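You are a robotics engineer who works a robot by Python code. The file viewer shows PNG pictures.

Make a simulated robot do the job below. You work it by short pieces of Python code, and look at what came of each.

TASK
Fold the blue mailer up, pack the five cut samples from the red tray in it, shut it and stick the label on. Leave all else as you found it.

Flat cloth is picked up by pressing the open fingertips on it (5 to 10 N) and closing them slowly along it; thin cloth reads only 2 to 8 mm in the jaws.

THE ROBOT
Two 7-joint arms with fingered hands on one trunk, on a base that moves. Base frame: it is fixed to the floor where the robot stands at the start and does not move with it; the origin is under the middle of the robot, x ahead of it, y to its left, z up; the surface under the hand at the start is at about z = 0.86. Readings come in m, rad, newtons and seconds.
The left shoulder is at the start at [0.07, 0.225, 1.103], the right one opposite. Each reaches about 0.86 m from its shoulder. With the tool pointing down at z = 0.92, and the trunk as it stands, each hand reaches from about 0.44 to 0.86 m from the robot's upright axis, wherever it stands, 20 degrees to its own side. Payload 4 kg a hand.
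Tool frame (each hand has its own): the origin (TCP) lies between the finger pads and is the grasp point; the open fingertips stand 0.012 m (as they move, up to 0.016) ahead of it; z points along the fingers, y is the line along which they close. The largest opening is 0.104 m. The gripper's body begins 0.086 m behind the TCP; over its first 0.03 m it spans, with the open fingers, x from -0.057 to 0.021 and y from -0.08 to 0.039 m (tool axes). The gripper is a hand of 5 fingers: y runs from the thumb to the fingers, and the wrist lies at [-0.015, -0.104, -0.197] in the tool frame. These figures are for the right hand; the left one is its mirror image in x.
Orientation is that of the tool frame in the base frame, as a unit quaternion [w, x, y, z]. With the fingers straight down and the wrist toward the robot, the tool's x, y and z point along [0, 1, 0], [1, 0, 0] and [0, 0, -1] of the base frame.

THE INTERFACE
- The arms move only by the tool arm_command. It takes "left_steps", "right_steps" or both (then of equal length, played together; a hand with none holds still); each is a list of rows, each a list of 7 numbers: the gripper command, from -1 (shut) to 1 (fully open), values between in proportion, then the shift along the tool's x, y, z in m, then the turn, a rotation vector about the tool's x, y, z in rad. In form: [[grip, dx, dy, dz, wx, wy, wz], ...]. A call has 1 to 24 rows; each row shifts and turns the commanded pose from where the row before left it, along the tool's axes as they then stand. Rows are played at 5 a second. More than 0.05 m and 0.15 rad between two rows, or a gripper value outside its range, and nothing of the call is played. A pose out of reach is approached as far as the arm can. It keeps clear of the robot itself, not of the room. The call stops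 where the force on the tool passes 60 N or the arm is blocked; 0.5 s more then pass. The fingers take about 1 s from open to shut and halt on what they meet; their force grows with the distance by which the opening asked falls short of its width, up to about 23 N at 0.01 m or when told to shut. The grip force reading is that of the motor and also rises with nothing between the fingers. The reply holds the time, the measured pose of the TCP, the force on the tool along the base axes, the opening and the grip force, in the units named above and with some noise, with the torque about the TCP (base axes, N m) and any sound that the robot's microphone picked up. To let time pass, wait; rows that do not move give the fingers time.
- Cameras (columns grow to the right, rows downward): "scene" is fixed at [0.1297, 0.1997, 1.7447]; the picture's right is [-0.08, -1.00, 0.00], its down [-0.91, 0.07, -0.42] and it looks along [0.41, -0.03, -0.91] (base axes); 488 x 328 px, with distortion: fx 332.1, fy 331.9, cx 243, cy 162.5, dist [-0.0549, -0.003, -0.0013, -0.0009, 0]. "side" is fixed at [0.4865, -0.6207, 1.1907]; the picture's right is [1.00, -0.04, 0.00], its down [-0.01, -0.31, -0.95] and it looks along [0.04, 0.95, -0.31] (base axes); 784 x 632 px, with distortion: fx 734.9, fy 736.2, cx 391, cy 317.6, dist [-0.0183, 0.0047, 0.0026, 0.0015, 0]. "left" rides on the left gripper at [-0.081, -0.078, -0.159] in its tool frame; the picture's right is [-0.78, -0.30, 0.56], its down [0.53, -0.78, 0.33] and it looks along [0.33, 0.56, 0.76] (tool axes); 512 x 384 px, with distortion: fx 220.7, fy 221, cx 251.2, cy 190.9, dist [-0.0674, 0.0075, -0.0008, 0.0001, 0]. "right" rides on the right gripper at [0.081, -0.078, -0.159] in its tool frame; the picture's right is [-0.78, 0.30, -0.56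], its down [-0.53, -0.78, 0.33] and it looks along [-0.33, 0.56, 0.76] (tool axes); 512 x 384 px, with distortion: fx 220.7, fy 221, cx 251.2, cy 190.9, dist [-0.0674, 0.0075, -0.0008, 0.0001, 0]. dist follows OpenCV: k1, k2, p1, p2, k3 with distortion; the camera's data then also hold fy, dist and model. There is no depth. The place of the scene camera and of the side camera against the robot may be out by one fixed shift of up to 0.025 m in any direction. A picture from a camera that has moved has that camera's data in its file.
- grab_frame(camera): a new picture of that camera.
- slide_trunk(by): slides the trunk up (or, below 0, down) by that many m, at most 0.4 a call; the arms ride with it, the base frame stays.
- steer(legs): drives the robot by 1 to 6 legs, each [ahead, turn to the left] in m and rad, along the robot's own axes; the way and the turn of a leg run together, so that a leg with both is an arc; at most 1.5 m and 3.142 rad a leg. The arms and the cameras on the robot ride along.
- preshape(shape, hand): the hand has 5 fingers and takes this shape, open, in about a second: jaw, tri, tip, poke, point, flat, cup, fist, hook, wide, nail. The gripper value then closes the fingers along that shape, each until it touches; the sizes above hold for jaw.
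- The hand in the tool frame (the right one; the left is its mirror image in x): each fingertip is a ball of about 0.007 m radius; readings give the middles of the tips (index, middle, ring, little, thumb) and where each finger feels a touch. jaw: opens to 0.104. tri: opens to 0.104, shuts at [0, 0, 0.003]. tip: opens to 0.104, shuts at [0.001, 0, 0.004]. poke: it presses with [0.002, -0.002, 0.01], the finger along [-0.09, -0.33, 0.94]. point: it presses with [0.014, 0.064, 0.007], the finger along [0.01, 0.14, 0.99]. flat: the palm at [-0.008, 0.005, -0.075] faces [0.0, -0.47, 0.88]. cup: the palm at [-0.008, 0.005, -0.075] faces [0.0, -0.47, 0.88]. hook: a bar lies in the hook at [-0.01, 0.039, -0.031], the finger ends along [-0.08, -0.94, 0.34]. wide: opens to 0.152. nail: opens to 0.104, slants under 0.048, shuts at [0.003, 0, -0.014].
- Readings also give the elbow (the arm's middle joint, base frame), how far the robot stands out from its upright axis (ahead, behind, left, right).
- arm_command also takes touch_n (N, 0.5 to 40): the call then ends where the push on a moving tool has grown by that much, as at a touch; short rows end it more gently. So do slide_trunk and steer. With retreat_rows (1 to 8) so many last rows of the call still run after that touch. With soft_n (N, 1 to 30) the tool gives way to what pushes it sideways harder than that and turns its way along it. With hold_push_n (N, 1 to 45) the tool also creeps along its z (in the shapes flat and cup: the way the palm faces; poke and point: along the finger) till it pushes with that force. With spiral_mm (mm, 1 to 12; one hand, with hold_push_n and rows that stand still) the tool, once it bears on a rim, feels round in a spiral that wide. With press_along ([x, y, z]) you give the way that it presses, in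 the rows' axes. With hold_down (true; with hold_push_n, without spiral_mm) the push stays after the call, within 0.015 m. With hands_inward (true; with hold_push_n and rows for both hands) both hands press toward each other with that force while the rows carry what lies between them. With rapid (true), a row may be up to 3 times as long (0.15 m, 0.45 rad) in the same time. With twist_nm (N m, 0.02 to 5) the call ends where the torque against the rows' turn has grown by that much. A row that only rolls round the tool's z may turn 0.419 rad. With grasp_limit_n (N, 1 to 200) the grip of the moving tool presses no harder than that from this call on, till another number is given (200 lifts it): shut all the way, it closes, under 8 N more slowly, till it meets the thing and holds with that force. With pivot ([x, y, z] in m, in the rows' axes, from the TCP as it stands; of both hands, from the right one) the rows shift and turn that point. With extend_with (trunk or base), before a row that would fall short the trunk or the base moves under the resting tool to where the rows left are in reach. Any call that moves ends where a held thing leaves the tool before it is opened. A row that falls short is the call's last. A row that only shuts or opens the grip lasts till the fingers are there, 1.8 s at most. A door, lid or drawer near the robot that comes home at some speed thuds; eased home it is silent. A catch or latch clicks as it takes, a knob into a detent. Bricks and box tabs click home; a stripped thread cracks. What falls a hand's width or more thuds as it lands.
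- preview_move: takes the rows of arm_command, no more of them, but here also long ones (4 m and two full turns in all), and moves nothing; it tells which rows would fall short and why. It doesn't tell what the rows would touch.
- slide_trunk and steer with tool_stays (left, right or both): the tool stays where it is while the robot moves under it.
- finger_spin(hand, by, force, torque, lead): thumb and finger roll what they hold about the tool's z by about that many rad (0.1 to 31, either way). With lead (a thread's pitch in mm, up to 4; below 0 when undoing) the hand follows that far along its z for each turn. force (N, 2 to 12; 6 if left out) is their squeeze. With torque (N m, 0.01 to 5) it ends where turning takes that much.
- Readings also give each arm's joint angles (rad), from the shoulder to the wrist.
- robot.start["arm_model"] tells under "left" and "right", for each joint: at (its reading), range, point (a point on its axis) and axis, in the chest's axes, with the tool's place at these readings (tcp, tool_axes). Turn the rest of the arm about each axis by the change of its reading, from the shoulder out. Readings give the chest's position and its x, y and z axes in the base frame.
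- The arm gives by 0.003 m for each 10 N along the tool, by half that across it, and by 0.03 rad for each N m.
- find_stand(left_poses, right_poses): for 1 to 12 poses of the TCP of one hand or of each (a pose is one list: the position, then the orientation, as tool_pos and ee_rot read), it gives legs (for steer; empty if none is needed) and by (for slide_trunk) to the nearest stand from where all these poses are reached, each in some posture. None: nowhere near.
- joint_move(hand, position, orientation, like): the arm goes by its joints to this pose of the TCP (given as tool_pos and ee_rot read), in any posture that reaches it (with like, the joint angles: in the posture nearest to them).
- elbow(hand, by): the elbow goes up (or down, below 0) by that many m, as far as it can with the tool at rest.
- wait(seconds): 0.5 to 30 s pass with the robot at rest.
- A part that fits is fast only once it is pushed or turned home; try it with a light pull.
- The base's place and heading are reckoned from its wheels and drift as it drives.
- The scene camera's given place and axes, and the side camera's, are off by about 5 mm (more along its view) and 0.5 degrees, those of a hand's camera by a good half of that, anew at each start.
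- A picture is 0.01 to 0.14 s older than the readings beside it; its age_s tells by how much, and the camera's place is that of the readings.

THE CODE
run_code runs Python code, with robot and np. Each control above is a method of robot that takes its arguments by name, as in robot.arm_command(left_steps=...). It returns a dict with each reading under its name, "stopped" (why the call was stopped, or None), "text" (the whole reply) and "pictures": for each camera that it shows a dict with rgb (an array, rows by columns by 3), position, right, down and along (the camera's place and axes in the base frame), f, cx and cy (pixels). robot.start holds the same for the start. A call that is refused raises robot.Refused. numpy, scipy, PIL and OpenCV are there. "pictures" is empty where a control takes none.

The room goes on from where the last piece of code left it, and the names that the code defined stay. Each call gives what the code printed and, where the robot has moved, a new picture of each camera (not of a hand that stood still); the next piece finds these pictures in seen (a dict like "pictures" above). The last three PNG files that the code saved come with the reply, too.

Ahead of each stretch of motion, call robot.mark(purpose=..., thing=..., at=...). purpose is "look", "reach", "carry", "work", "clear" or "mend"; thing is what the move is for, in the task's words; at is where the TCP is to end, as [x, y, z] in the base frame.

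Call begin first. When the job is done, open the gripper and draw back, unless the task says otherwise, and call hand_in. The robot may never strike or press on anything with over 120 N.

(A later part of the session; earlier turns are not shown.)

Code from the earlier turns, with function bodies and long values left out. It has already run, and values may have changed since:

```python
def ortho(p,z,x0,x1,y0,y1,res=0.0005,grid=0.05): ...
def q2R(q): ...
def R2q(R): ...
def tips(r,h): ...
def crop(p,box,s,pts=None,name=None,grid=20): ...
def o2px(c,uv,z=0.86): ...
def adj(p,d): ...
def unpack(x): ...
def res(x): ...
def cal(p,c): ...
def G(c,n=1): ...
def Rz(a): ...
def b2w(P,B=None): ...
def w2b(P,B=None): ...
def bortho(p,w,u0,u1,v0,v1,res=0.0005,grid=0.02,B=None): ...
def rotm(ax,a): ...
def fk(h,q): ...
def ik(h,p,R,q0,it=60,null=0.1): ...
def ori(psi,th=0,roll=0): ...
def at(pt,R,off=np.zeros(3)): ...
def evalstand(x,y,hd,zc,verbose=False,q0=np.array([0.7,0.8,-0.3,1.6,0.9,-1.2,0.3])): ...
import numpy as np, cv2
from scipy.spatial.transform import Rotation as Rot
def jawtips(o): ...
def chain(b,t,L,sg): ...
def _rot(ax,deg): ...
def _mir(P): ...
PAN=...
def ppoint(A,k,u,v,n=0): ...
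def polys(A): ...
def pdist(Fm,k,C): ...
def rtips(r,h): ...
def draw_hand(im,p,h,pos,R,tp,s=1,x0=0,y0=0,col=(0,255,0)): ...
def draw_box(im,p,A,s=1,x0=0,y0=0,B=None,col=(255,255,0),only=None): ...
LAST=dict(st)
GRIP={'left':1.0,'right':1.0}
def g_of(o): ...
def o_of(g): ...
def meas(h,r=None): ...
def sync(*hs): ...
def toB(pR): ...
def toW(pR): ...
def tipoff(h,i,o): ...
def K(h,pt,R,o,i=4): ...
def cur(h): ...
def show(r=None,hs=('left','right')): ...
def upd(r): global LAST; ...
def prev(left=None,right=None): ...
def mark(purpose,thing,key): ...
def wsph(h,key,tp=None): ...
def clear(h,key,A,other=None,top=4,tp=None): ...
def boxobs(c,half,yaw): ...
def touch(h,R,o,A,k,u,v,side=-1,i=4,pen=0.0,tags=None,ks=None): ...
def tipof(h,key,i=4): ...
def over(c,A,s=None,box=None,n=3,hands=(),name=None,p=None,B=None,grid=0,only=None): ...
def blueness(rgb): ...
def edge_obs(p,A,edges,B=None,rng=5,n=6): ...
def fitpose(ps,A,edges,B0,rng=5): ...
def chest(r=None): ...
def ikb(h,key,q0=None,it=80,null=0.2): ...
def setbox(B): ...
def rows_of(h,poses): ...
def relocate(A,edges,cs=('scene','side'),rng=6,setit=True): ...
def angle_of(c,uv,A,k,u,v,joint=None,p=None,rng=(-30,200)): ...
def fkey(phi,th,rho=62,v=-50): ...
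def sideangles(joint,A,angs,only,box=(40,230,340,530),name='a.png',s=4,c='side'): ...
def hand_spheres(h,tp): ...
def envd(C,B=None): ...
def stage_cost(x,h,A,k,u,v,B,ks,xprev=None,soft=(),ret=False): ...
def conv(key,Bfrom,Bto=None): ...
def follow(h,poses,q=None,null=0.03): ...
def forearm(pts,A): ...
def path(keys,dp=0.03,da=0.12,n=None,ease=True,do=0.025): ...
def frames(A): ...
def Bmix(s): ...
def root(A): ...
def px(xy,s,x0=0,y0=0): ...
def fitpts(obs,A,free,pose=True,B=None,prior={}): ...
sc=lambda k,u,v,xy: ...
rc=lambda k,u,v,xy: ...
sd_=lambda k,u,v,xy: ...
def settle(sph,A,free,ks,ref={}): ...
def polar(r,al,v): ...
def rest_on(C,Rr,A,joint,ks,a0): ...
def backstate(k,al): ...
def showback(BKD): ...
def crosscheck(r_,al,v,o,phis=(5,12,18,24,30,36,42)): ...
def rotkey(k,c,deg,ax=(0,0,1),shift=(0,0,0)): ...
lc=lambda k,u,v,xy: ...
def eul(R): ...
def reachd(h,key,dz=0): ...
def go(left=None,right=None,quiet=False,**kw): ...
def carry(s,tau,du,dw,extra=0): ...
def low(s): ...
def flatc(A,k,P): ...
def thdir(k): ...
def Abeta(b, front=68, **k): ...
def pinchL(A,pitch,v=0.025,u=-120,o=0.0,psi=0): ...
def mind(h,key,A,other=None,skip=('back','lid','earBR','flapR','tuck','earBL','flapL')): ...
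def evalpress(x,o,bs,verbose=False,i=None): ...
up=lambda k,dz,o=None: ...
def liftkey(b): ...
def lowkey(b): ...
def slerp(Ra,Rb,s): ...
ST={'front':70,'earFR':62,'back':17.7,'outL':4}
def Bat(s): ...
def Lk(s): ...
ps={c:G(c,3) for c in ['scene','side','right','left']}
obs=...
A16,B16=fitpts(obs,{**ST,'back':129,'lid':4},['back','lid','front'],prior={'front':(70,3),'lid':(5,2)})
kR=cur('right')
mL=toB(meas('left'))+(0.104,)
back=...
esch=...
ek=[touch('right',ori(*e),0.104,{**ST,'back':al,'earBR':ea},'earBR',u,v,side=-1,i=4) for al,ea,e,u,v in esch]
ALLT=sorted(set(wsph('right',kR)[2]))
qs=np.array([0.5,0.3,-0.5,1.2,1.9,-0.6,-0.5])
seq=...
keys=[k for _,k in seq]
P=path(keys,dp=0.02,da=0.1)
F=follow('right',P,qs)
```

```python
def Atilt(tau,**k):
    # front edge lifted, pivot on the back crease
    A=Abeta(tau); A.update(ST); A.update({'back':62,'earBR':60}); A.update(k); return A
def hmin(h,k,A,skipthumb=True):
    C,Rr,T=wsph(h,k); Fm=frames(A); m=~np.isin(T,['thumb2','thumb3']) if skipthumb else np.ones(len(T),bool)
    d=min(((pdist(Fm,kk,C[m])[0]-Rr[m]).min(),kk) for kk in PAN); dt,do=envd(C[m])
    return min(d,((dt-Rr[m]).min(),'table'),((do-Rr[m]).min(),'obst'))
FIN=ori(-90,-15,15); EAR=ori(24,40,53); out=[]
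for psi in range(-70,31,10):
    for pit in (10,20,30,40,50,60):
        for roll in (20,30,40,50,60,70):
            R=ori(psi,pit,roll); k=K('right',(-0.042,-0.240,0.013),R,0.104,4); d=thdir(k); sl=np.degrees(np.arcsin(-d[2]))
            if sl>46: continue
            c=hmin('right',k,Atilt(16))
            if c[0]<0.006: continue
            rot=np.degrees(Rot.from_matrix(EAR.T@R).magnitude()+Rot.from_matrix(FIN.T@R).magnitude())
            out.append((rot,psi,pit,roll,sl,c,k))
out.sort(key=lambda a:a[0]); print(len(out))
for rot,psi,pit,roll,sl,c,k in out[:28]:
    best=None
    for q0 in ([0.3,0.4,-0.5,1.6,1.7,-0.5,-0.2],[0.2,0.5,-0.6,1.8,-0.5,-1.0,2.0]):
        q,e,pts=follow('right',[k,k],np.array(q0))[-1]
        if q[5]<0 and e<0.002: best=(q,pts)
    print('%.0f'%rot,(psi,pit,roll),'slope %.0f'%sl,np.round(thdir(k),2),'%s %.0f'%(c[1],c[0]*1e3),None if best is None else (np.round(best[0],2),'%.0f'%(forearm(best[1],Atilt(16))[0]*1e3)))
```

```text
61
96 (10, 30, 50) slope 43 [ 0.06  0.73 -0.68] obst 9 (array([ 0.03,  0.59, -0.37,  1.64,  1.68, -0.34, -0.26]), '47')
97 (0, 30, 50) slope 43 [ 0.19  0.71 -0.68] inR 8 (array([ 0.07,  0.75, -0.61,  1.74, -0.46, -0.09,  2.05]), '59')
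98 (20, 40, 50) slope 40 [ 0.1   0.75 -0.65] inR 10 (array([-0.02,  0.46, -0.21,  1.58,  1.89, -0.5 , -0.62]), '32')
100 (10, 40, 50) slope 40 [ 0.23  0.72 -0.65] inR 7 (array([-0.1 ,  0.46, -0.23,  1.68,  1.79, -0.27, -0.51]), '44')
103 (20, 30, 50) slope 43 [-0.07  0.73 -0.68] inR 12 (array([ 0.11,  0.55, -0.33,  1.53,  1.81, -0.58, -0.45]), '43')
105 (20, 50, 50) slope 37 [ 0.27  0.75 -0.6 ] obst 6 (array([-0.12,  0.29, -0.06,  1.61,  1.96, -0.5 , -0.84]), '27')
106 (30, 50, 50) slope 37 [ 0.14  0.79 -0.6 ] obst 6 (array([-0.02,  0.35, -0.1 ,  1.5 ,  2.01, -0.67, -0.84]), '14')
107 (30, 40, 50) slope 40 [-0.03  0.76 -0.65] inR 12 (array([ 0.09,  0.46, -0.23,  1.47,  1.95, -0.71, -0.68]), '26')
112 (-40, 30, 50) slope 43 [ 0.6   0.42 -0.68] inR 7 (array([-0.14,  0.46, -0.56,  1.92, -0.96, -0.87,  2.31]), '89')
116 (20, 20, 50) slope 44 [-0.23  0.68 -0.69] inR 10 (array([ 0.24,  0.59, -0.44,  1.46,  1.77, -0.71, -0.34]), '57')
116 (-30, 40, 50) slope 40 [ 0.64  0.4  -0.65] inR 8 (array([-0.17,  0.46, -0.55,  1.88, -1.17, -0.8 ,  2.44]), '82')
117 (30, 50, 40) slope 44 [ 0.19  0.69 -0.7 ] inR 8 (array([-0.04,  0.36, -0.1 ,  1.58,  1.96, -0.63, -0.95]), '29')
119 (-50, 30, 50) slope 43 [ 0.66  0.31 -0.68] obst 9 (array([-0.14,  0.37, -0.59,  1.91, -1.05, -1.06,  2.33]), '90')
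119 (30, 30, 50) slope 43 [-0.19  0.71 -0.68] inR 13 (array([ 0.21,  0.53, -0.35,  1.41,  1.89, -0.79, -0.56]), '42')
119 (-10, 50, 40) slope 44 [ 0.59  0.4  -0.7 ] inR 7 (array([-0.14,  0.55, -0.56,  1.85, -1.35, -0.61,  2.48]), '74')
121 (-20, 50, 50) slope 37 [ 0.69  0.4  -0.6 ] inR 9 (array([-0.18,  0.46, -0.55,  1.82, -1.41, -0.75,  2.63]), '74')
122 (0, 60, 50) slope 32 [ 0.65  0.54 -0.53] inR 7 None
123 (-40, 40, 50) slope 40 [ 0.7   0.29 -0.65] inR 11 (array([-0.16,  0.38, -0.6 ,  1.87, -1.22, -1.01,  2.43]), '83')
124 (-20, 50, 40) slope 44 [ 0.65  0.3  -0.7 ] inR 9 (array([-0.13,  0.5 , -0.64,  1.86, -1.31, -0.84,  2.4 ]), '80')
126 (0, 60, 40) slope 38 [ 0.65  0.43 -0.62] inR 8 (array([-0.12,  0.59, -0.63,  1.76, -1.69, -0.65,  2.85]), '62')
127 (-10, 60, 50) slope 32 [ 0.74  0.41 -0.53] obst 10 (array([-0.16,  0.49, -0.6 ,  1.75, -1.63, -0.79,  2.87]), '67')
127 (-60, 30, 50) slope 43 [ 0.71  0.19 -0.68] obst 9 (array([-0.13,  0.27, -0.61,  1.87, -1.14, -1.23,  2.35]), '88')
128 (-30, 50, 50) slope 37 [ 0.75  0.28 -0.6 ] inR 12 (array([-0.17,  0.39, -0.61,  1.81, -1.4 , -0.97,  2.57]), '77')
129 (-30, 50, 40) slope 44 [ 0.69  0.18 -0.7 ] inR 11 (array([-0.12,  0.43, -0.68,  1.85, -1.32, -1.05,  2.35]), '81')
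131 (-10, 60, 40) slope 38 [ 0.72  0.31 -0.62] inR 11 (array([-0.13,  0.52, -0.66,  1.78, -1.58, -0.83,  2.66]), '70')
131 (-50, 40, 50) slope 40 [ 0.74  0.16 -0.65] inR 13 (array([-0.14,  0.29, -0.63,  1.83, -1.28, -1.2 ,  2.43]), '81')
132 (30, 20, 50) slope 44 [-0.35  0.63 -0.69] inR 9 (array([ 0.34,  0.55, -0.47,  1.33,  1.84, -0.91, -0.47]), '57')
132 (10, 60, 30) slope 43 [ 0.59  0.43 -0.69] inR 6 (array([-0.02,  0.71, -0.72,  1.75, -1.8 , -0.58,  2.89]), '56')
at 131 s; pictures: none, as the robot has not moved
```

```python
kR=cur('right')
bk=[touch('right',ori(*e),o,{**ST,'back':al},'flapR',u,v,side=-1,i=4,ks=['flapR','lid']) for al,e,u,v,o in [(112,(26,40,53),187,-128,0.104),(92,(27,40,53),184,-131,0.104),(72,(27,40,52),176,-140,0.097)]]
BEH=touch('right',ori(26,38,50),0.08,{**ST,'back':55},'earBR',132,-160,side=-1,i=4,tags=ALLT)
mid=K('right',0.5*(tipof('right',bk[-1])+tipof('right',BEH))+[0.014,0,-0.002],ori(27,39,51),0.089,4)
PB=path([kR]+bk+[mid,BEH],dp=0.028,da=0.12); print(len(PB))
F=follow('right',PB)
for k,(q,e,pts) in zip(PB,F):
    C,Rr,T=wsph('right',k); a=max(60,rest_on(C,Rr,ST,'back',['back','lid','flapR','earBR'],140)); A={**ST,'back':a}
    print('%.0f'%a,np.round(tipof('right',k)*1e3),round(k[2],3),np.round(q,2),'|',clear('right',k,A,mL,top=4))
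prev(right=PB)
```

```text
9
129 [  15. -127.   98.] 0.104 [ 0.67  0.72 -1.18  1.68  2.06  0.1  -0.21] | flapR/thumb3 0 flapR/thumb2 10 lid/thumb3 14 lid/thumb2 34
116 [  38. -128.  106.] 0.104 [ 0.7   0.68 -1.14  1.6   2.04  0.03 -0.18] | flapR/thumb3 0 flapR/thumb2 7 lid/thumb3 14 lid/thumb2 33
103 [  63. -129.  108.] 0.104 [ 0.68  0.59 -1.03  1.5   1.98 -0.09 -0.18] | flapR/thumb3 0 flapR/thumb2 4 lid/thumb3 16 back/thumb3 30
90 [  88. -131.  108.] 0.104 [ 0.67  0.5  -0.92  1.38  1.97 -0.21 -0.24] | flapR/thumb3 0 flapR/thumb2 0 lid/thumb3 18 earBR/thumb3 29
80 [ 112. -136.   99.] 0.1 [ 0.66  0.41 -0.8   1.25  1.98 -0.31 -0.36] | flapR/thumb2 0 flapR/thumb3 3 lid/thumb3 24 earBR/thumb3 26
65 [ 131. -143.   83.] 0.095 [ 0.65  0.32 -0.7   1.1   2.   -0.41 -0.5 ] | flapR/thumb2 0 flapR/thumb3 0 earBR/thumb3 21 back/thumb3 28
60 [ 141. -149.   61.] 0.09 [ 0.65  0.25 -0.61  0.97  2.02 -0.5  -0.64] | flapR/thumb2 17 flapR/thumb3 17 earBR/thumb2 18 earBR/thumb3 18
60 [ 137. -157.   40.] 0.083 [ 0.62  0.23 -0.56  0.93  2.02 -0.54 -0.72] | earBR/thumb2 10 earBR/thumb3 11 table/thumb3 30 flapR/thumb2 37
60 [ 130. -160.   31.] 0.08 [ 0.59  0.23 -0.54  0.94  2.   -0.54 -0.73] | earBR/thumb2 4 earBR/thumb3 8 table/thumb3 21 tray/flange 38
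every row is in reach
right fingertips at the last pose, as now bent (base frame): [[0.616, 0.041, 0.936], [0.624, 0.033, 0.923], [0.631, 0.022, 0.913], [0.633, -0.002, 0.909], [0.517, 0.018, 0.889]]
at 133 s; pictures: scene, side
```

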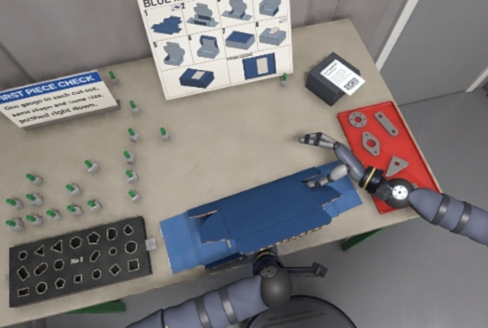

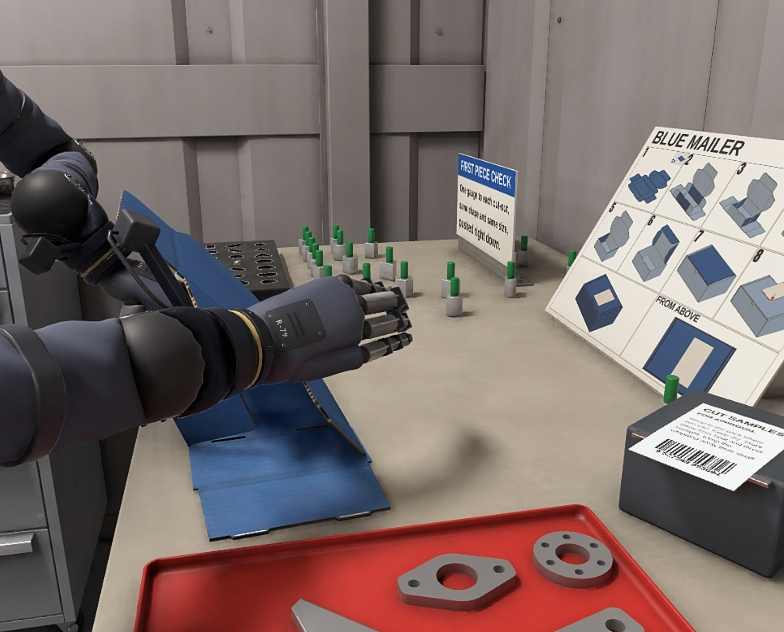

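```python
mark('reach','blue mailer: right back ear',PB[-1])
r=go(right=PB); show(hs=('left',))
ps={c:G(c,3) for c in ['scene','side','right','left']}
ST['back']=62
over('scene',ST,4,(130,70,400,290),name='a.png',p=ps['scene'])
over('side',ST,name='b.png',p=ps['side'])
over('right',ST,name='c.png',p=ps['right'])
```

```text
t 135.7 stopped: None
right tcp [ 172.5 -163.8   48.1] err [-0.4  1.7 -2.7] rot err 0.008 F [-0.3 -0.3 -0.7] open 0.0807 ff 0.1 
    thumb [ 138.9 -157.3   31.2] index [ 211.6 -160.    67.4] q [ 0.6   0.26 -0.6   0.94  2.12 -0.51 -0.8 ] elbow [ 0.19 -0.28  1.03]
   | left_still pressing with: 24
   | left_touch: [-, [0.0071, 0.0613, 0.0112], -, -, -]
   | right joints allow a turn about the tool's z of: [0.175, -0.524]
t 135.7 stopped: None
left tcp [-81.9  31.4  11.8] err [ 4.8  0.5 10.1] rot err 0.063 F [ 5.8 -1.  23.7] open 0.0957 ff 0.1 
    thumb [-139.8   44.7    9.3] index [-26.9  13.4   9.8] q [ 0.55  0.72 -1.35  2.22  0.03 -1.49  1.33] elbow [0.06 0.44 1.07]
   | left_still pressing with: 24
   | left_touch: [-, [0.0071, 0.0613, 0.0112], -, -, -]
   | right joints allow a turn about the tool's z of: [0.175, -0.524]
at 137 s; pictures: scene, right, side, a.png, b.png, c.png
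```

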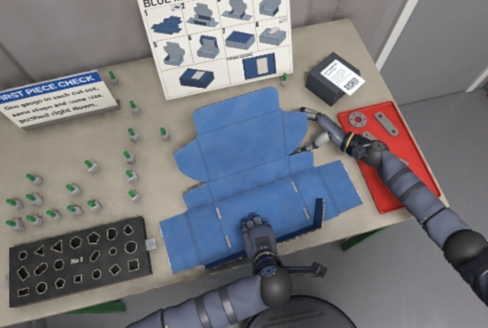

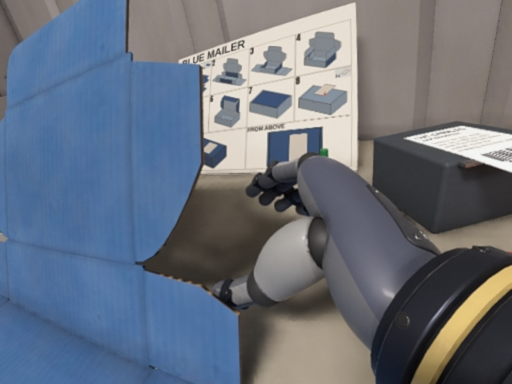

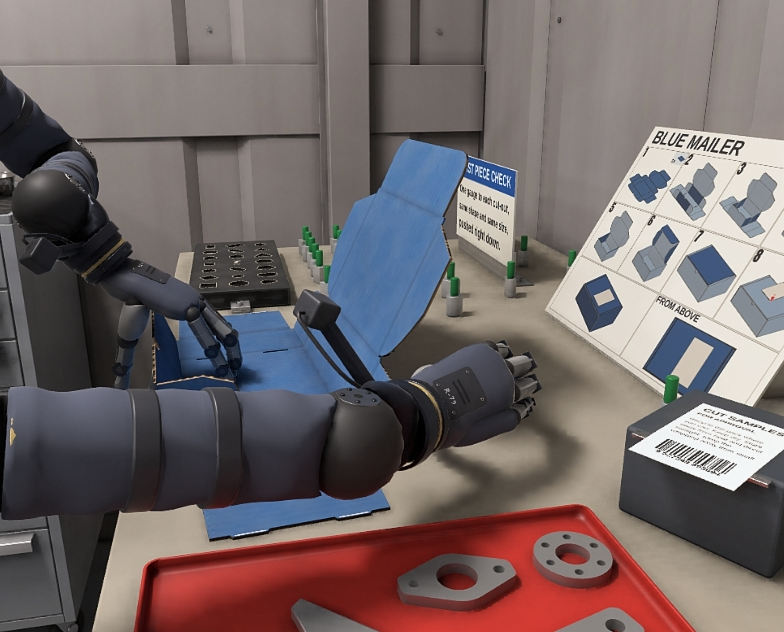

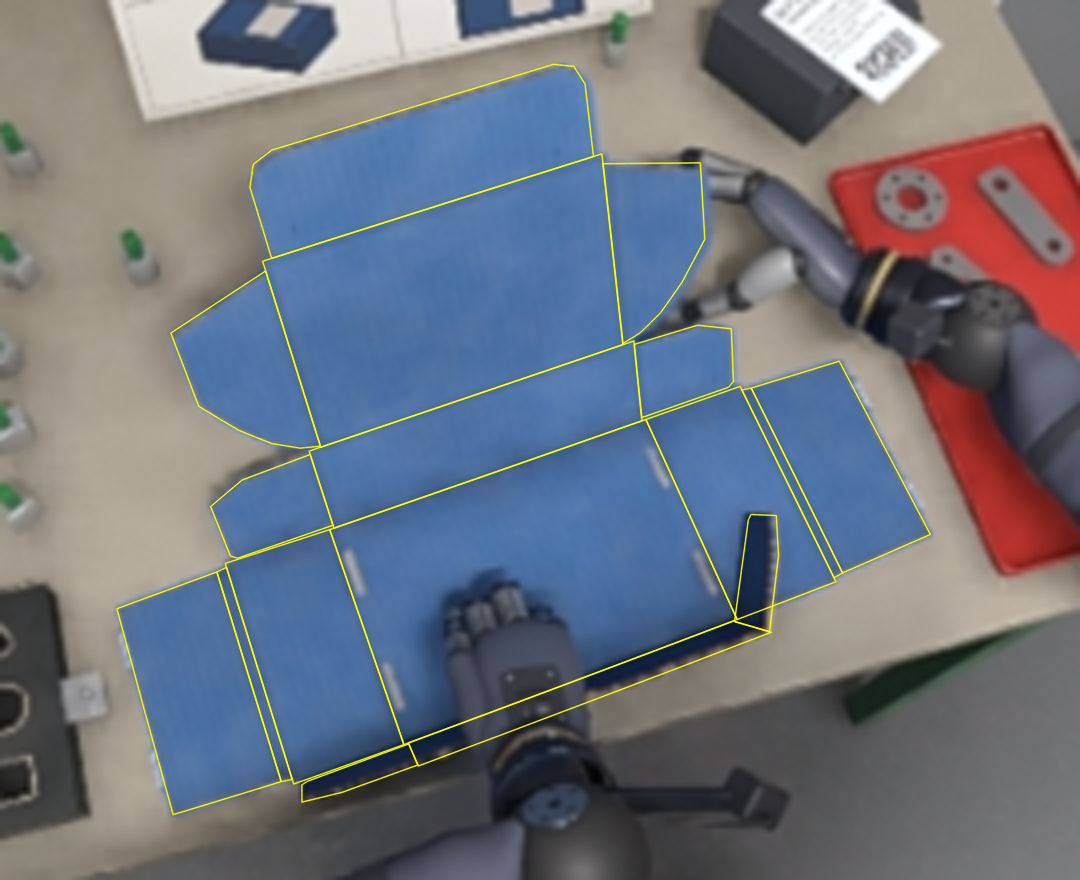

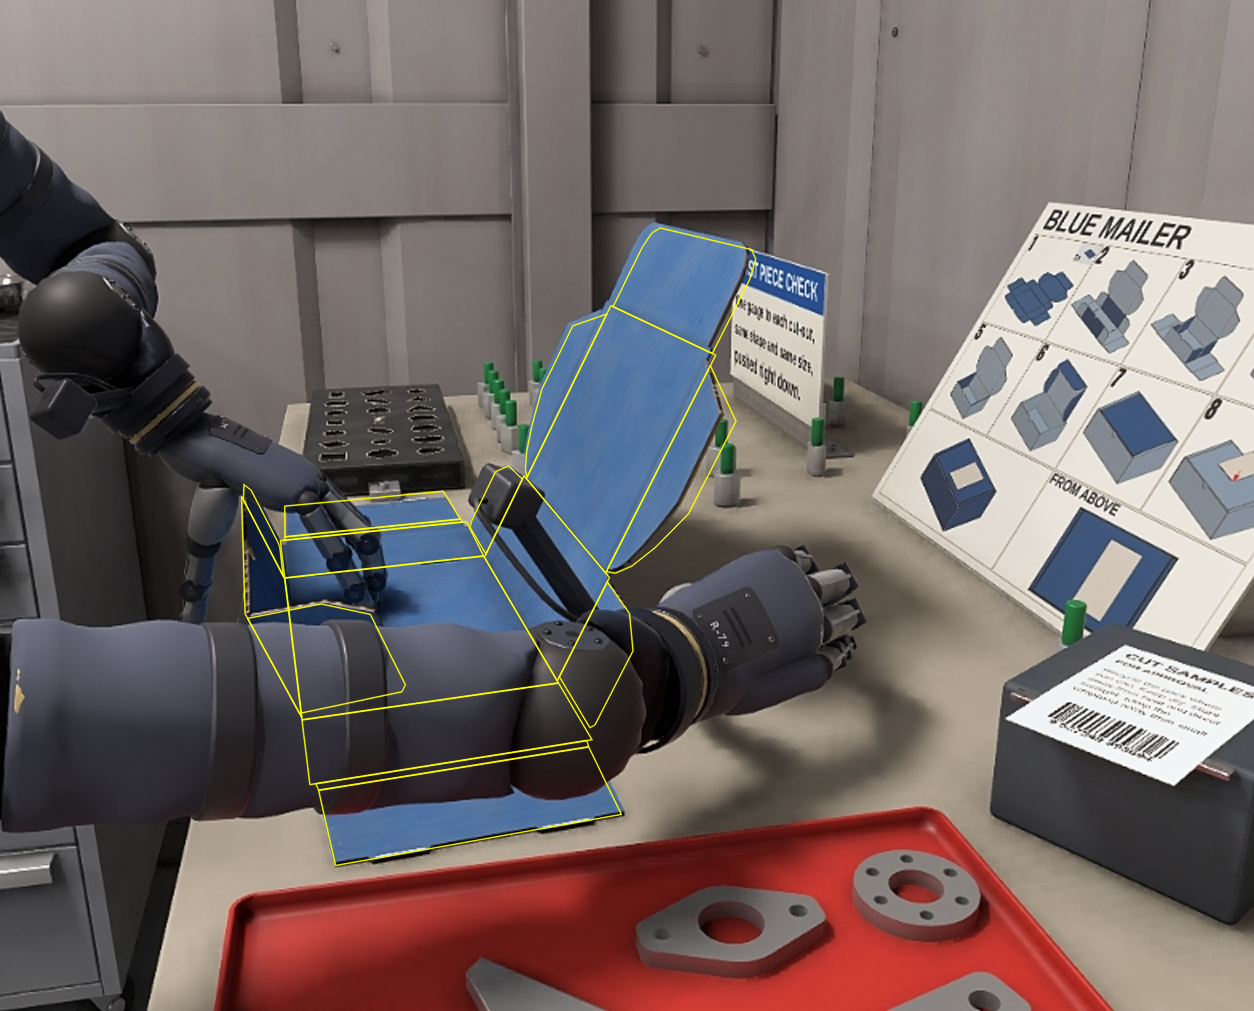

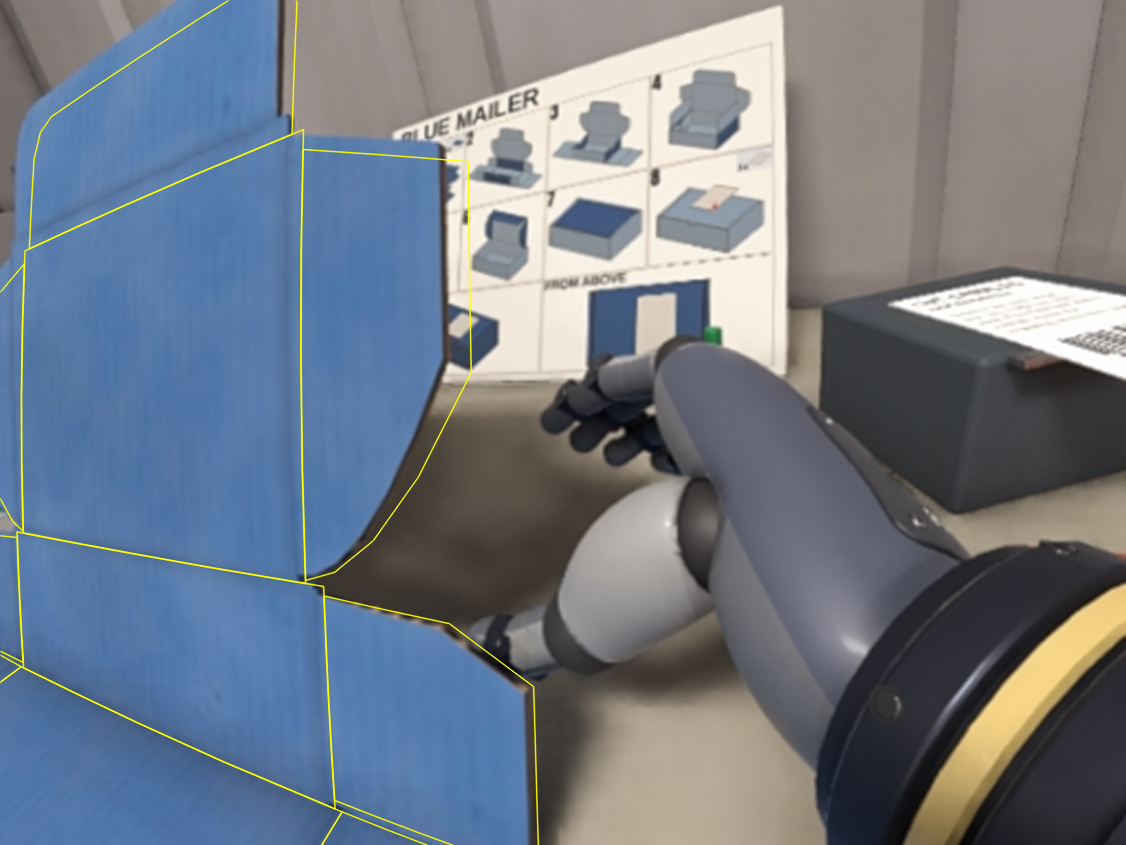

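```python
print(GRIP, o_of(GRIP['right'])); print(np.round(rtips(LAST,'right')*1e3,1)); print(np.round(jawtips(0.08)*1e3,1))
r=upd(robot.wait(seconds=0.5)); print(np.round(rtips(LAST,'right')*1e3,1),r['right_opening'])
print([l for l in r['text'].split('\n') if 'finger' in l])
for o in (0,0.02,0.04,0.06,0.08,0.104): print(o,g_of(o),np.round(jawtips(o)[[0,4]]*1e3,1).tolist())
```

```text
{'left': 1.0, 'right': 0.5384615384615385} 0.08
[[  5.9  43.1   4.9]
 [-11.2  48.6   3.7]
 [-28.4  48.3  -0.2]
 [-42.9  48.8 -15.6]
 [  0.3 -37.9   3.9]]
[[  6.   47.    3.2]
 [-11.   47.    4. ]
 [-27.8  48.    0. ]
 [-42.8  46.2 -17.4]
 [  0.  -47.    2.2]]
[[  6.3  46.8   3.5]
 [-11.7  47.2   4.3]
 [-28.4  48.3  -0.2]
 [-42.9  48.8 -15.6]
 [  0.3 -47.8   3.1]] 0.0807
['left_finger_force: 0.0', 'left_fingertips: [[-0.0054, 0.0576, 0.0034], [0.0109, 0.0586, 0.0038], [0.0277, 0.0602, 0.0001], [0.0428, 0.0558, -0.0185], [0.0, -0.0594, 0.0008]]', 'right_finger_force: 0.0', 'right_fingertips: [[0.0063, 0.0468, 0.0035], [-0.0117, 0.0472, 0.0043], [-0.0284, 0.0483, -0.0002], [-0.0429, 0.0488, -0.0156], [0.0003, -0.0478, 0.0031]]']
0 -1.0 [[6.0, 7.0, 4.0], [0.0, -7.0, 3.0]]
0.02 -0.6153846153846154 [[6.0, 17.0, 3.8], [0.0, -17.0, 2.8]]
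0.04 -0.23076923076923073 [[6.0, 27.0, 3.6], [0.0, -27.0, 2.6]]
0.06 0.15384615384615397 [[6.0, 37.0, 3.4], [0.0, -37.0, 2.4]]
0.08 0.5384615384615385 [[6.0, 47.0, 3.2], [0.0, -47.0, 2.2]]
0.104 1.0 [[6.0, 59.0, 3.0], [0.0, -59.0, 2.0]]
at 139 s; pictures: scene, side
```

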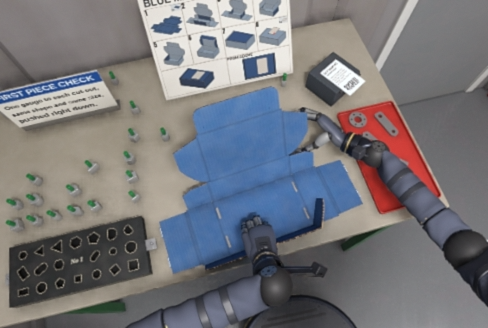

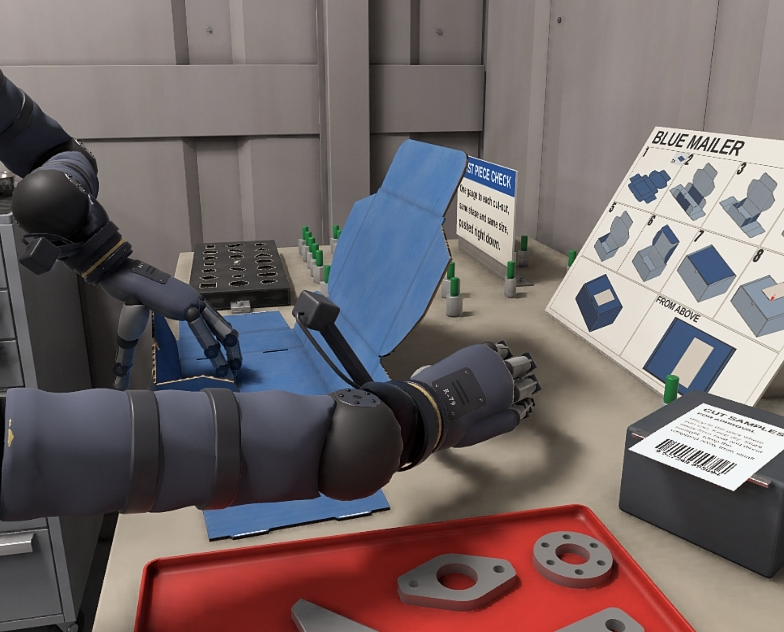

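```python
ST.update(back=62.5,lid=1,flapR=8); kR=cur('right'); mL=toB(meas('left'))+(0.104,)
esch=[(64,12,(26,38,50),0.064,130,-162),(66,36,(26,39,52),0.044,123,-164),(67,64,(26,40,53),0.024,117,-165),(66,90,(26,40,53),0.008,115,-165),(64,112,(26,40,53),0.0,115,-165),(62,132,(26,40,53),0.0,115,-164)]
ek=[touch('right',ori(*e),o,{**ST,'back':al,'earBR':ea},'earBR',u,v,side=-1,i=4,tags=ALLT) for al,ea,e,o,u,v in esch]
PE=path([kR]+ek,dp=0.018,da=0.12,do=0.016); print(len(PE))
F=follow('right',PE)
for k,(q,e,pts) in zip(PE,F):
    C,Rr,T=wsph('right',k); A={**ST,'back':64}; 
    ea=[a for a in range(150,-5,-1) if (pdist(frames({**A,'earBR':a}),'earBR',C)[0]-Rr).min()<0]; A['earBR']=ea[0] if ea else 0
    print(A['earBR'],np.round(tipof('right',k)*1e3),round(k[2],3),np.round(q[4:],2),'|',clear('right',k,A,mL,top=6))
prev(right=PE)
```

```text
11
-2 [ 125. -162.   36.] 0.075 [ 2.08 -0.5  -0.73] | earBR/thumb2 -0 earBR/thumb3 3 table/thumb3 26 tray/flange 40 back/thumb3 46 flapR/thumb3 47
9 [ 114. -166.   43.] 0.066 [ 2.04 -0.46 -0.66] | earBR/thumb2 -1 earBR/thumb3 1 table/thumb3 33 flapR/thumb3 43 back/thumb3 43 tray/flange 45
21 [ 101. -165.   46.] 0.057 [ 2.02 -0.44 -0.61] | earBR/thumb2 -0 earBR/thumb3 1 table/thumb3 37 flapR/index1 40 outR/thumb3 41 back/thumb3 41
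31 [  88. -164.   49.] 0.049 [ 2.   -0.41 -0.57] | earBR/thumb2 -0 earBR/thumb3 0 flapR/index2 29 flapR/index3 30 outR/thumb3 38 table/thumb3 40
40 [  75. -162.   51.] 0.041 [ 1.98 -0.38 -0.54] | earBR/thumb2 -1 earBR/thumb3 -0 flapR/index3 18 flapR/index2 20 outR/thumb3 39 table/little3 40
51 [  64. -155.   53.] 0.032 [ 1.96 -0.35 -0.52] | earBR/thumb3 -0 earBR/thumb2 0 flapR/index3 14 flapR/index2 16 back/index3 32 table/little3 38
66 [  55. -145.   54.] 0.023 [ 1.92 -0.31 -0.48] | earBR/thumb3 -1 earBR/thumb2 6 flapR/index3 20 flapR/index2 20 back/index3 27 lid/index3 34
82 [  48. -133.   56.] 0.012 [ 1.88 -0.26 -0.44] | earBR/thumb3 -0 earBR/thumb2 13 back/middle3 26 flapR/middle2 27 flapR/middle3 28 outR/little3 31
102 [  47. -118.   58.] 0.002 [ 1.84 -0.21 -0.39] | earBR/index3 -1 earBR/index2 14 back/ring3 24 back/middle2 29 outR/little3 29 flapR/middle2 29
123 [  49. -102.   58.] 0.0 [ 1.79 -0.16 -0.32] | earBR/index3 -0 earBR/middle2 12 back/ring3 17 back/ring2 20 flapR/middle1 24 flapR/middle3 28
133 [ 53. -95.  57.] 0.0 [ 1.77 -0.14 -0.31] | earBR/index3 -1 earBR/middle2 7 back/ring3 13 back/ring2 13 flapR/middle1 19 lid/middle2 23
every row is in reach
right fingertips at the last pose, as now bent (base frame): [[0.478, 0.072, 0.941], [0.485, 0.064, 0.928], [0.492, 0.053, 0.916], [0.498, 0.033, 0.911], [0.394, 0.057, 0.9]]
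at 141 s; pictures: scene, side
```

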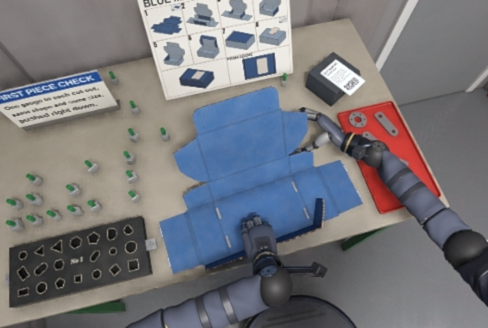

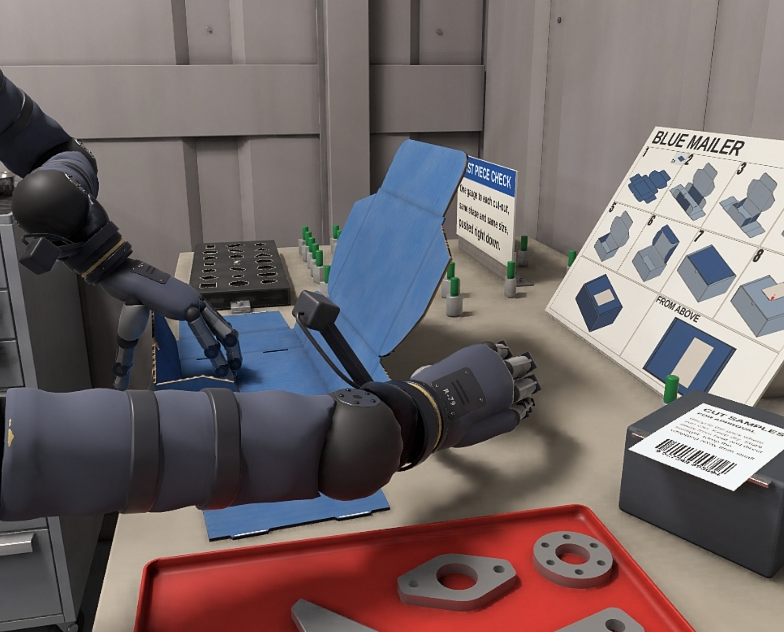

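```python
esch=[(64,12,(27,38,50),0.064,130,-162),(66,36,(28,38,51),0.044,123,-164),(67,64,(30,39,52),0.022,117,-165),(66,90,(32,39,52),0.006,115,-165),(64,112,(33,39,52),0.0,115,-165),(62,131,(33,39,52),0.0,115,-165)]
ek=[touch('right',ori(*e),o,{**ST,'back':al,'earBR':ea},'earBR',u,v,side=-1,i=4,tags=ALLT) for al,ea,e,o,u,v in esch]
PE=path([kR]+ek,dp=0.018,da=0.12,do=0.016)
print(clear('right',PE[-1],{**ST,'back':62,'earBR':131},top=5))
mark('work','blue mailer: fold the right back ear in',PE[-1])
r=go(right=PE); show(hs=('left',))
ps={c:G(c,3) for c in ['scene','side','right','left']}
A17={**ST,'earBR':131}
over('scene',A17,4,(130,70,400,290),name='a.png',p=ps['scene'])
over('left',A17,name='b.png',p=ps['left'])
over('right',A17,name='c.png',p=ps['right'])
```

```text
earBR/middle3 -0 earBR/middle2 6 back/little3 12 back/ring2 12 flapR/middle1 18
t 143.8 stopped: None
right tcp [ 57.  -97.4  61.3] err [-0.   0.9 -1.1] rot err 0.011 F [-0.3 -1.1 -0.1] open 0.0 ff 20.1 
    thumb [ 50.5 -94.8  56.4] index [ 59.3 -90.4  65.4] q [ 0.38  0.45 -0.78  1.46  2.04 -0.31 -0.58] elbow [ 0.12 -0.34  1.01]
   | left_still pressing with: 24
   | left_touch: [-, [0.0066, 0.0617, 0.0116], -, -, -]
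   | right joints allow a turn about the tool's z of: [0.0, -1.745]
t 143.8 stopped: None
left tcp [-81.9  31.8  11.8] err [ 4.8  0.9 10.1] rot err 0.064 F [ 5.9  1.1 22.7] open 0.0958 ff 0.0 
    thumb [-139.8   45.     9.3] index [-26.8  14.    9.8] q [ 0.55  0.72 -1.35  2.22  0.03 -1.49  1.33] elbow [0.06 0.44 1.07]
   | left_still pressing with: 24
   | left_touch: [-, [0.0066, 0.0617, 0.0116], -, -, -]
   | right joints allow a turn about the tool's z of: [0.0, -1.745]
at 145 s; pictures: scene, right, side, a.png, b.png, c.png
```

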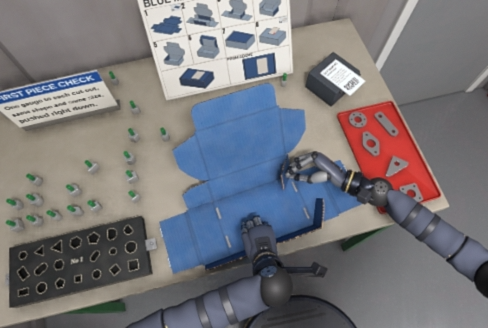

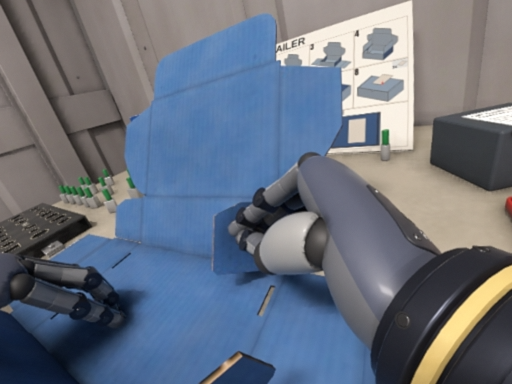

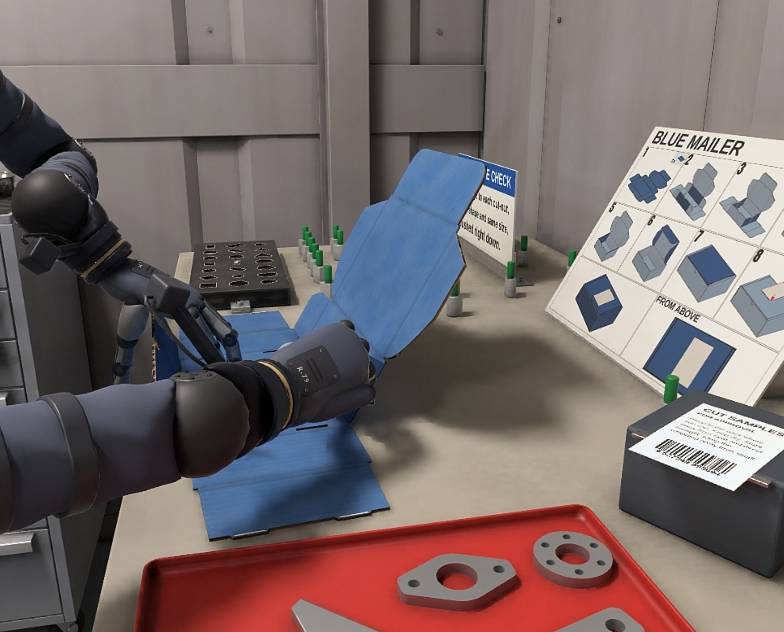

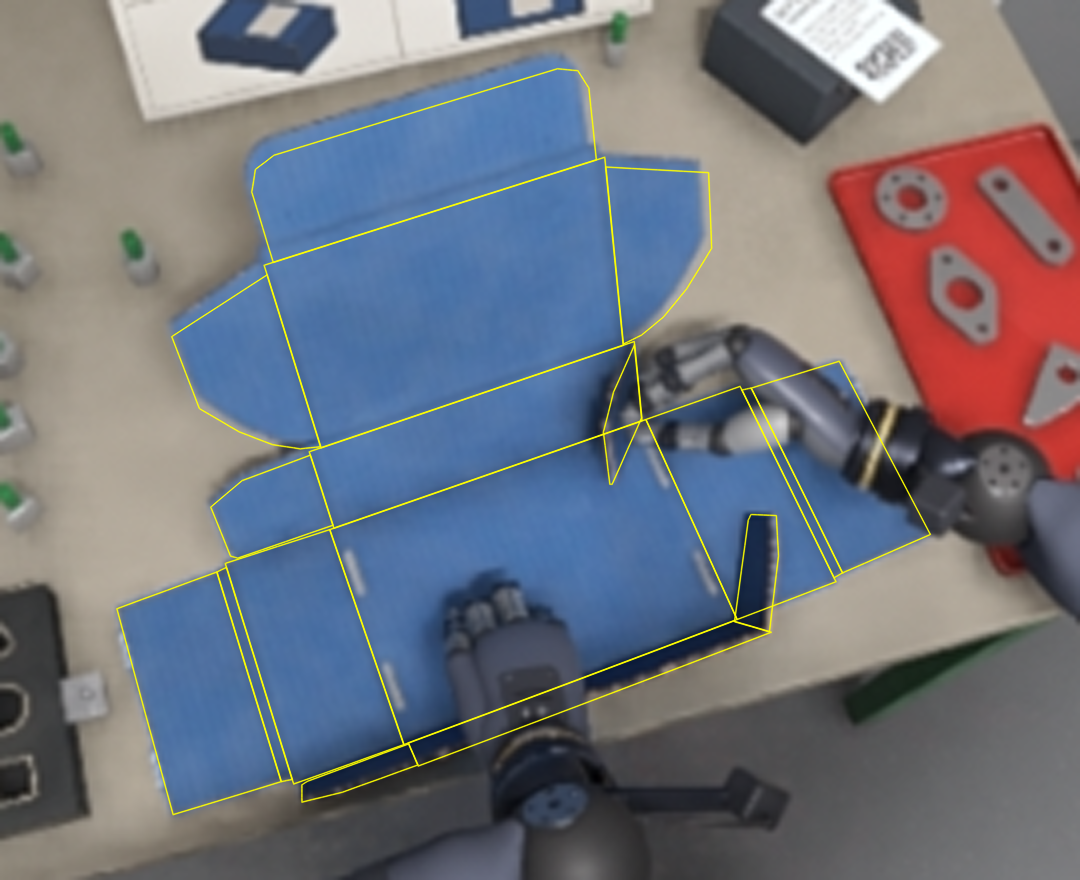

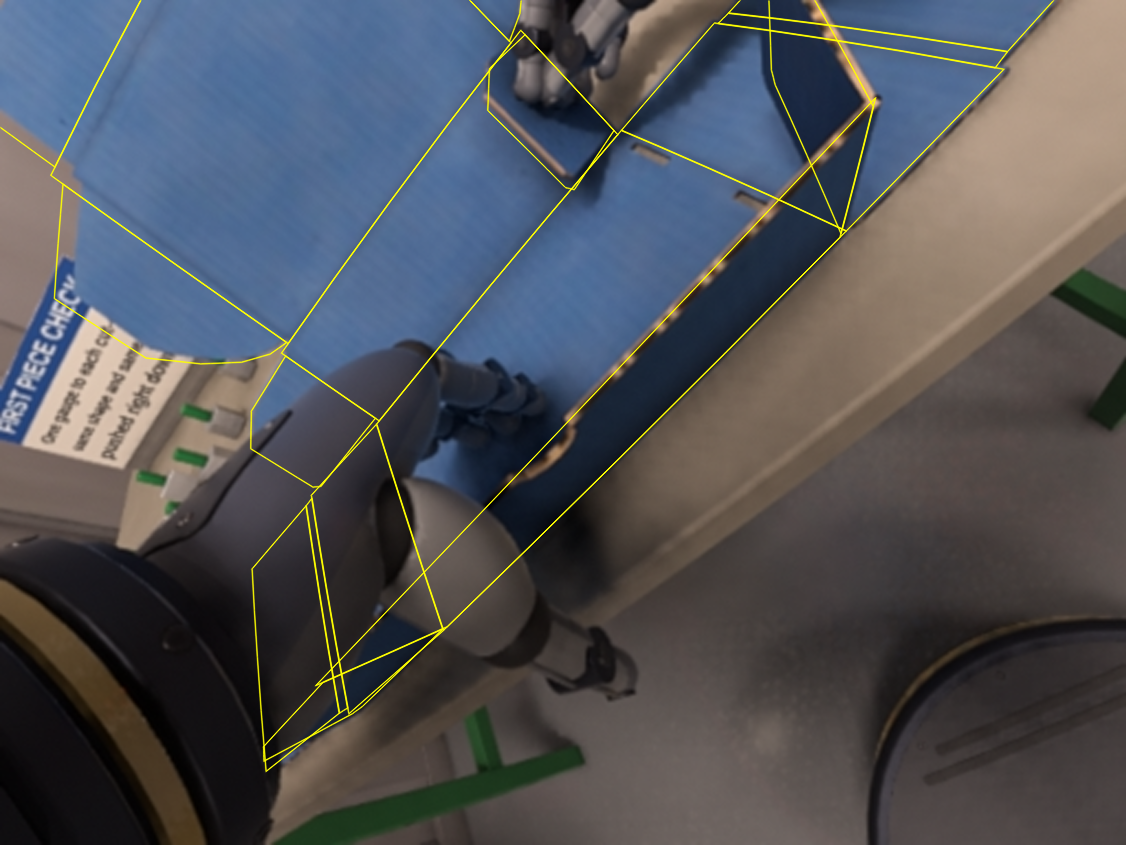

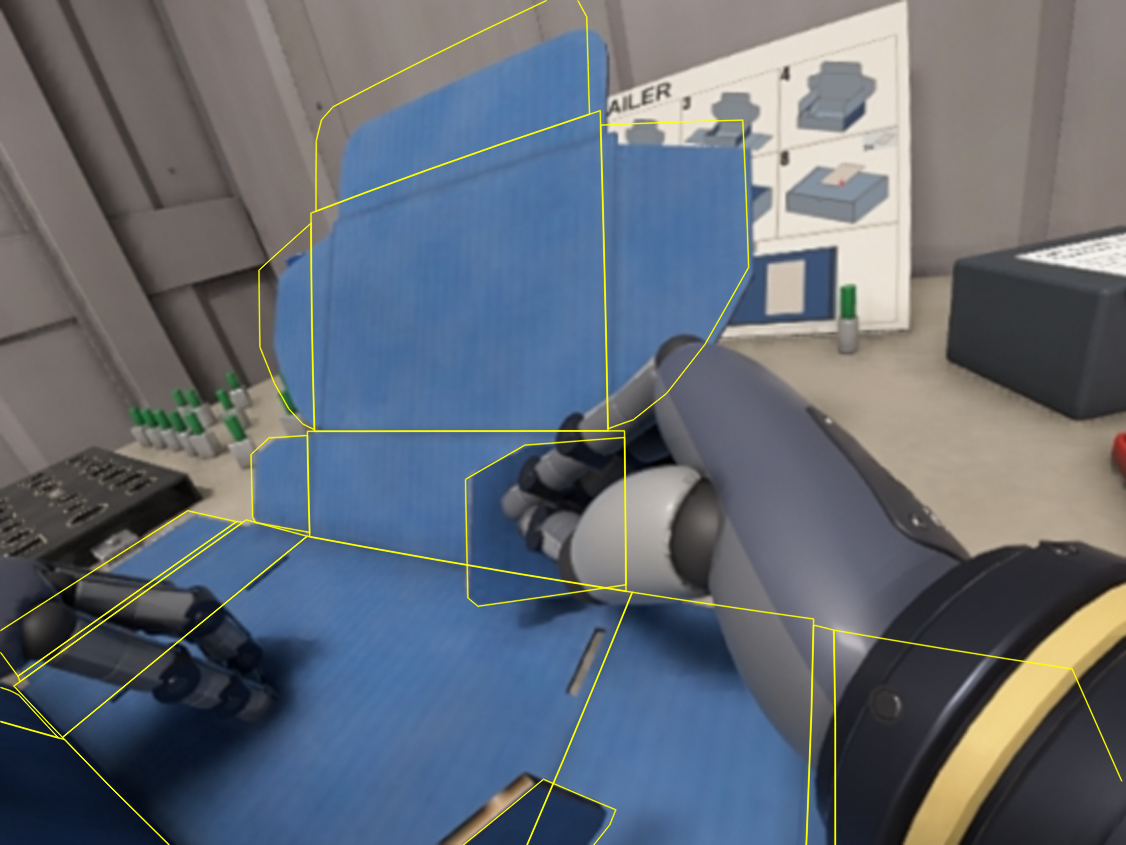

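```python
ST.update(back=58,earBR=62,front=70)
WK=['outR','topR','inR']
def Atilt(tau,**k):
    A=Abeta(tau); A.update(ST); A.update(k); return A
def wallangle(h,k,A,tags=None,j='outR',ks=WK,a0=120):
    C,Rr,T=wsph(h,k); m=np.ones(len(T),bool) if tags is None else np.isin(T,tags)
    a=a0
    for i in range(200):
        Fm=frames({**A,j:a}); D=np.min([pdist(Fm,kk,C[m])[0]-Rr[m] for kk in ks],0)
        if D.min()<0.0002 or a<0: break
        a-=np.degrees(D.min()/0.2)
    return max(a,0),T[m][D.argmin()]
TH=['thumb1','thumb2','thumb3']
for e in [(6,30,50),(12,30,50),(12,35,51),(18,32,50),(10,38,52)]:
    k=K('right',(-0.039,-0.238,0.0135),ori(*e),0.104,4)
    q,er,pts=follow('right',[k,k])[-1]
    print(e,np.round(thdir(k),2),np.round(q,2),'| tilt24',clear('right',k,Atilt(24),top=4))
    g,t=wallangle('right',k,ST,TH); A={**ST,'outR':g}; c=hmin('right',k,A)
    print('    level: gamma %.0f'%g,t,'rest: %s %.0f'%(c[1],c[0]*1e3),'fingers',np.round([tipof('right',k,i)*1e3 for i in range(4)]).tolist())
```

```text
(6, 30, 50) [ 0.11  0.72 -0.68] [ 0.14  0.78 -0.67  1.68  2.   -0.03 -0.38] | tilt24 inR/thumb2 -0 table/thumb3 5 tray/little3 9 inR/thumb3 13
    level: gamma 18 thumb2 rest: inR 2 fingers [[67.0, -268.0, 55.0], [69.0, -278.0, 42.0], [69.0, -292.0, 31.0], [59.0, -314.0, 30.0]]
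(12, 30, 50) [ 0.04  0.73 -0.68] [ 0.14  0.72 -0.59  1.61  2.04 -0.22 -0.48] | tilt24 inR/thumb2 -1 table/thumb3 5 tray/little3 11 inR/thumb3 13
    level: gamma 18 thumb2 rest: inR -0 fingers [[70.0, -256.0, 55.0], [73.0, -266.0, 42.0], [74.0, -280.0, 31.0], [67.0, -303.0, 30.0]]
(12, 35, 51) [ 0.12  0.75 -0.65] [ 0.04  0.64 -0.45  1.63  2.05 -0.23 -0.58] | tilt24 inR/thumb2 1 table/thumb3 5 tray/little3 12 inR/thumb3 14
    level: gamma 18 thumb2 rest: inR 5 fingers [[66.0, -265.0, 60.0], [69.0, -275.0, 47.0], [70.0, -288.0, 36.0], [61.0, -311.0, 33.0]]
(18, 32, 50) [-0.01  0.74 -0.68] [ 0.15  0.68 -0.52  1.56  2.09 -0.36 -0.59] | tilt24 inR/thumb2 -2 table/thumb3 5 inR/thumb3 12 tray/little3 16
    level: gamma 18 thumb2 rest: inR -3 fingers [[70.0, -248.0, 58.0], [74.0, -258.0, 44.0], [77.0, -271.0, 34.0], [71.0, -295.0, 32.0]]
(10, 38, 52) [ 0.2   0.75 -0.63] [-0.03  0.57 -0.36  1.65  2.04 -0.2  -0.63] | tilt24 inR/thumb2 3 table/thumb3 5 tray/little3 13 inR/thumb3 15
    level: gamma 17 thumb2 rest: inR 11 fingers [[62.0, -274.0, 62.0], [65.0, -283.0, 49.0], [65.0, -297.0, 38.0], [55.0, -319.0, 34.0]]
at 145 s; pictures: none, as the robot has not moved
```

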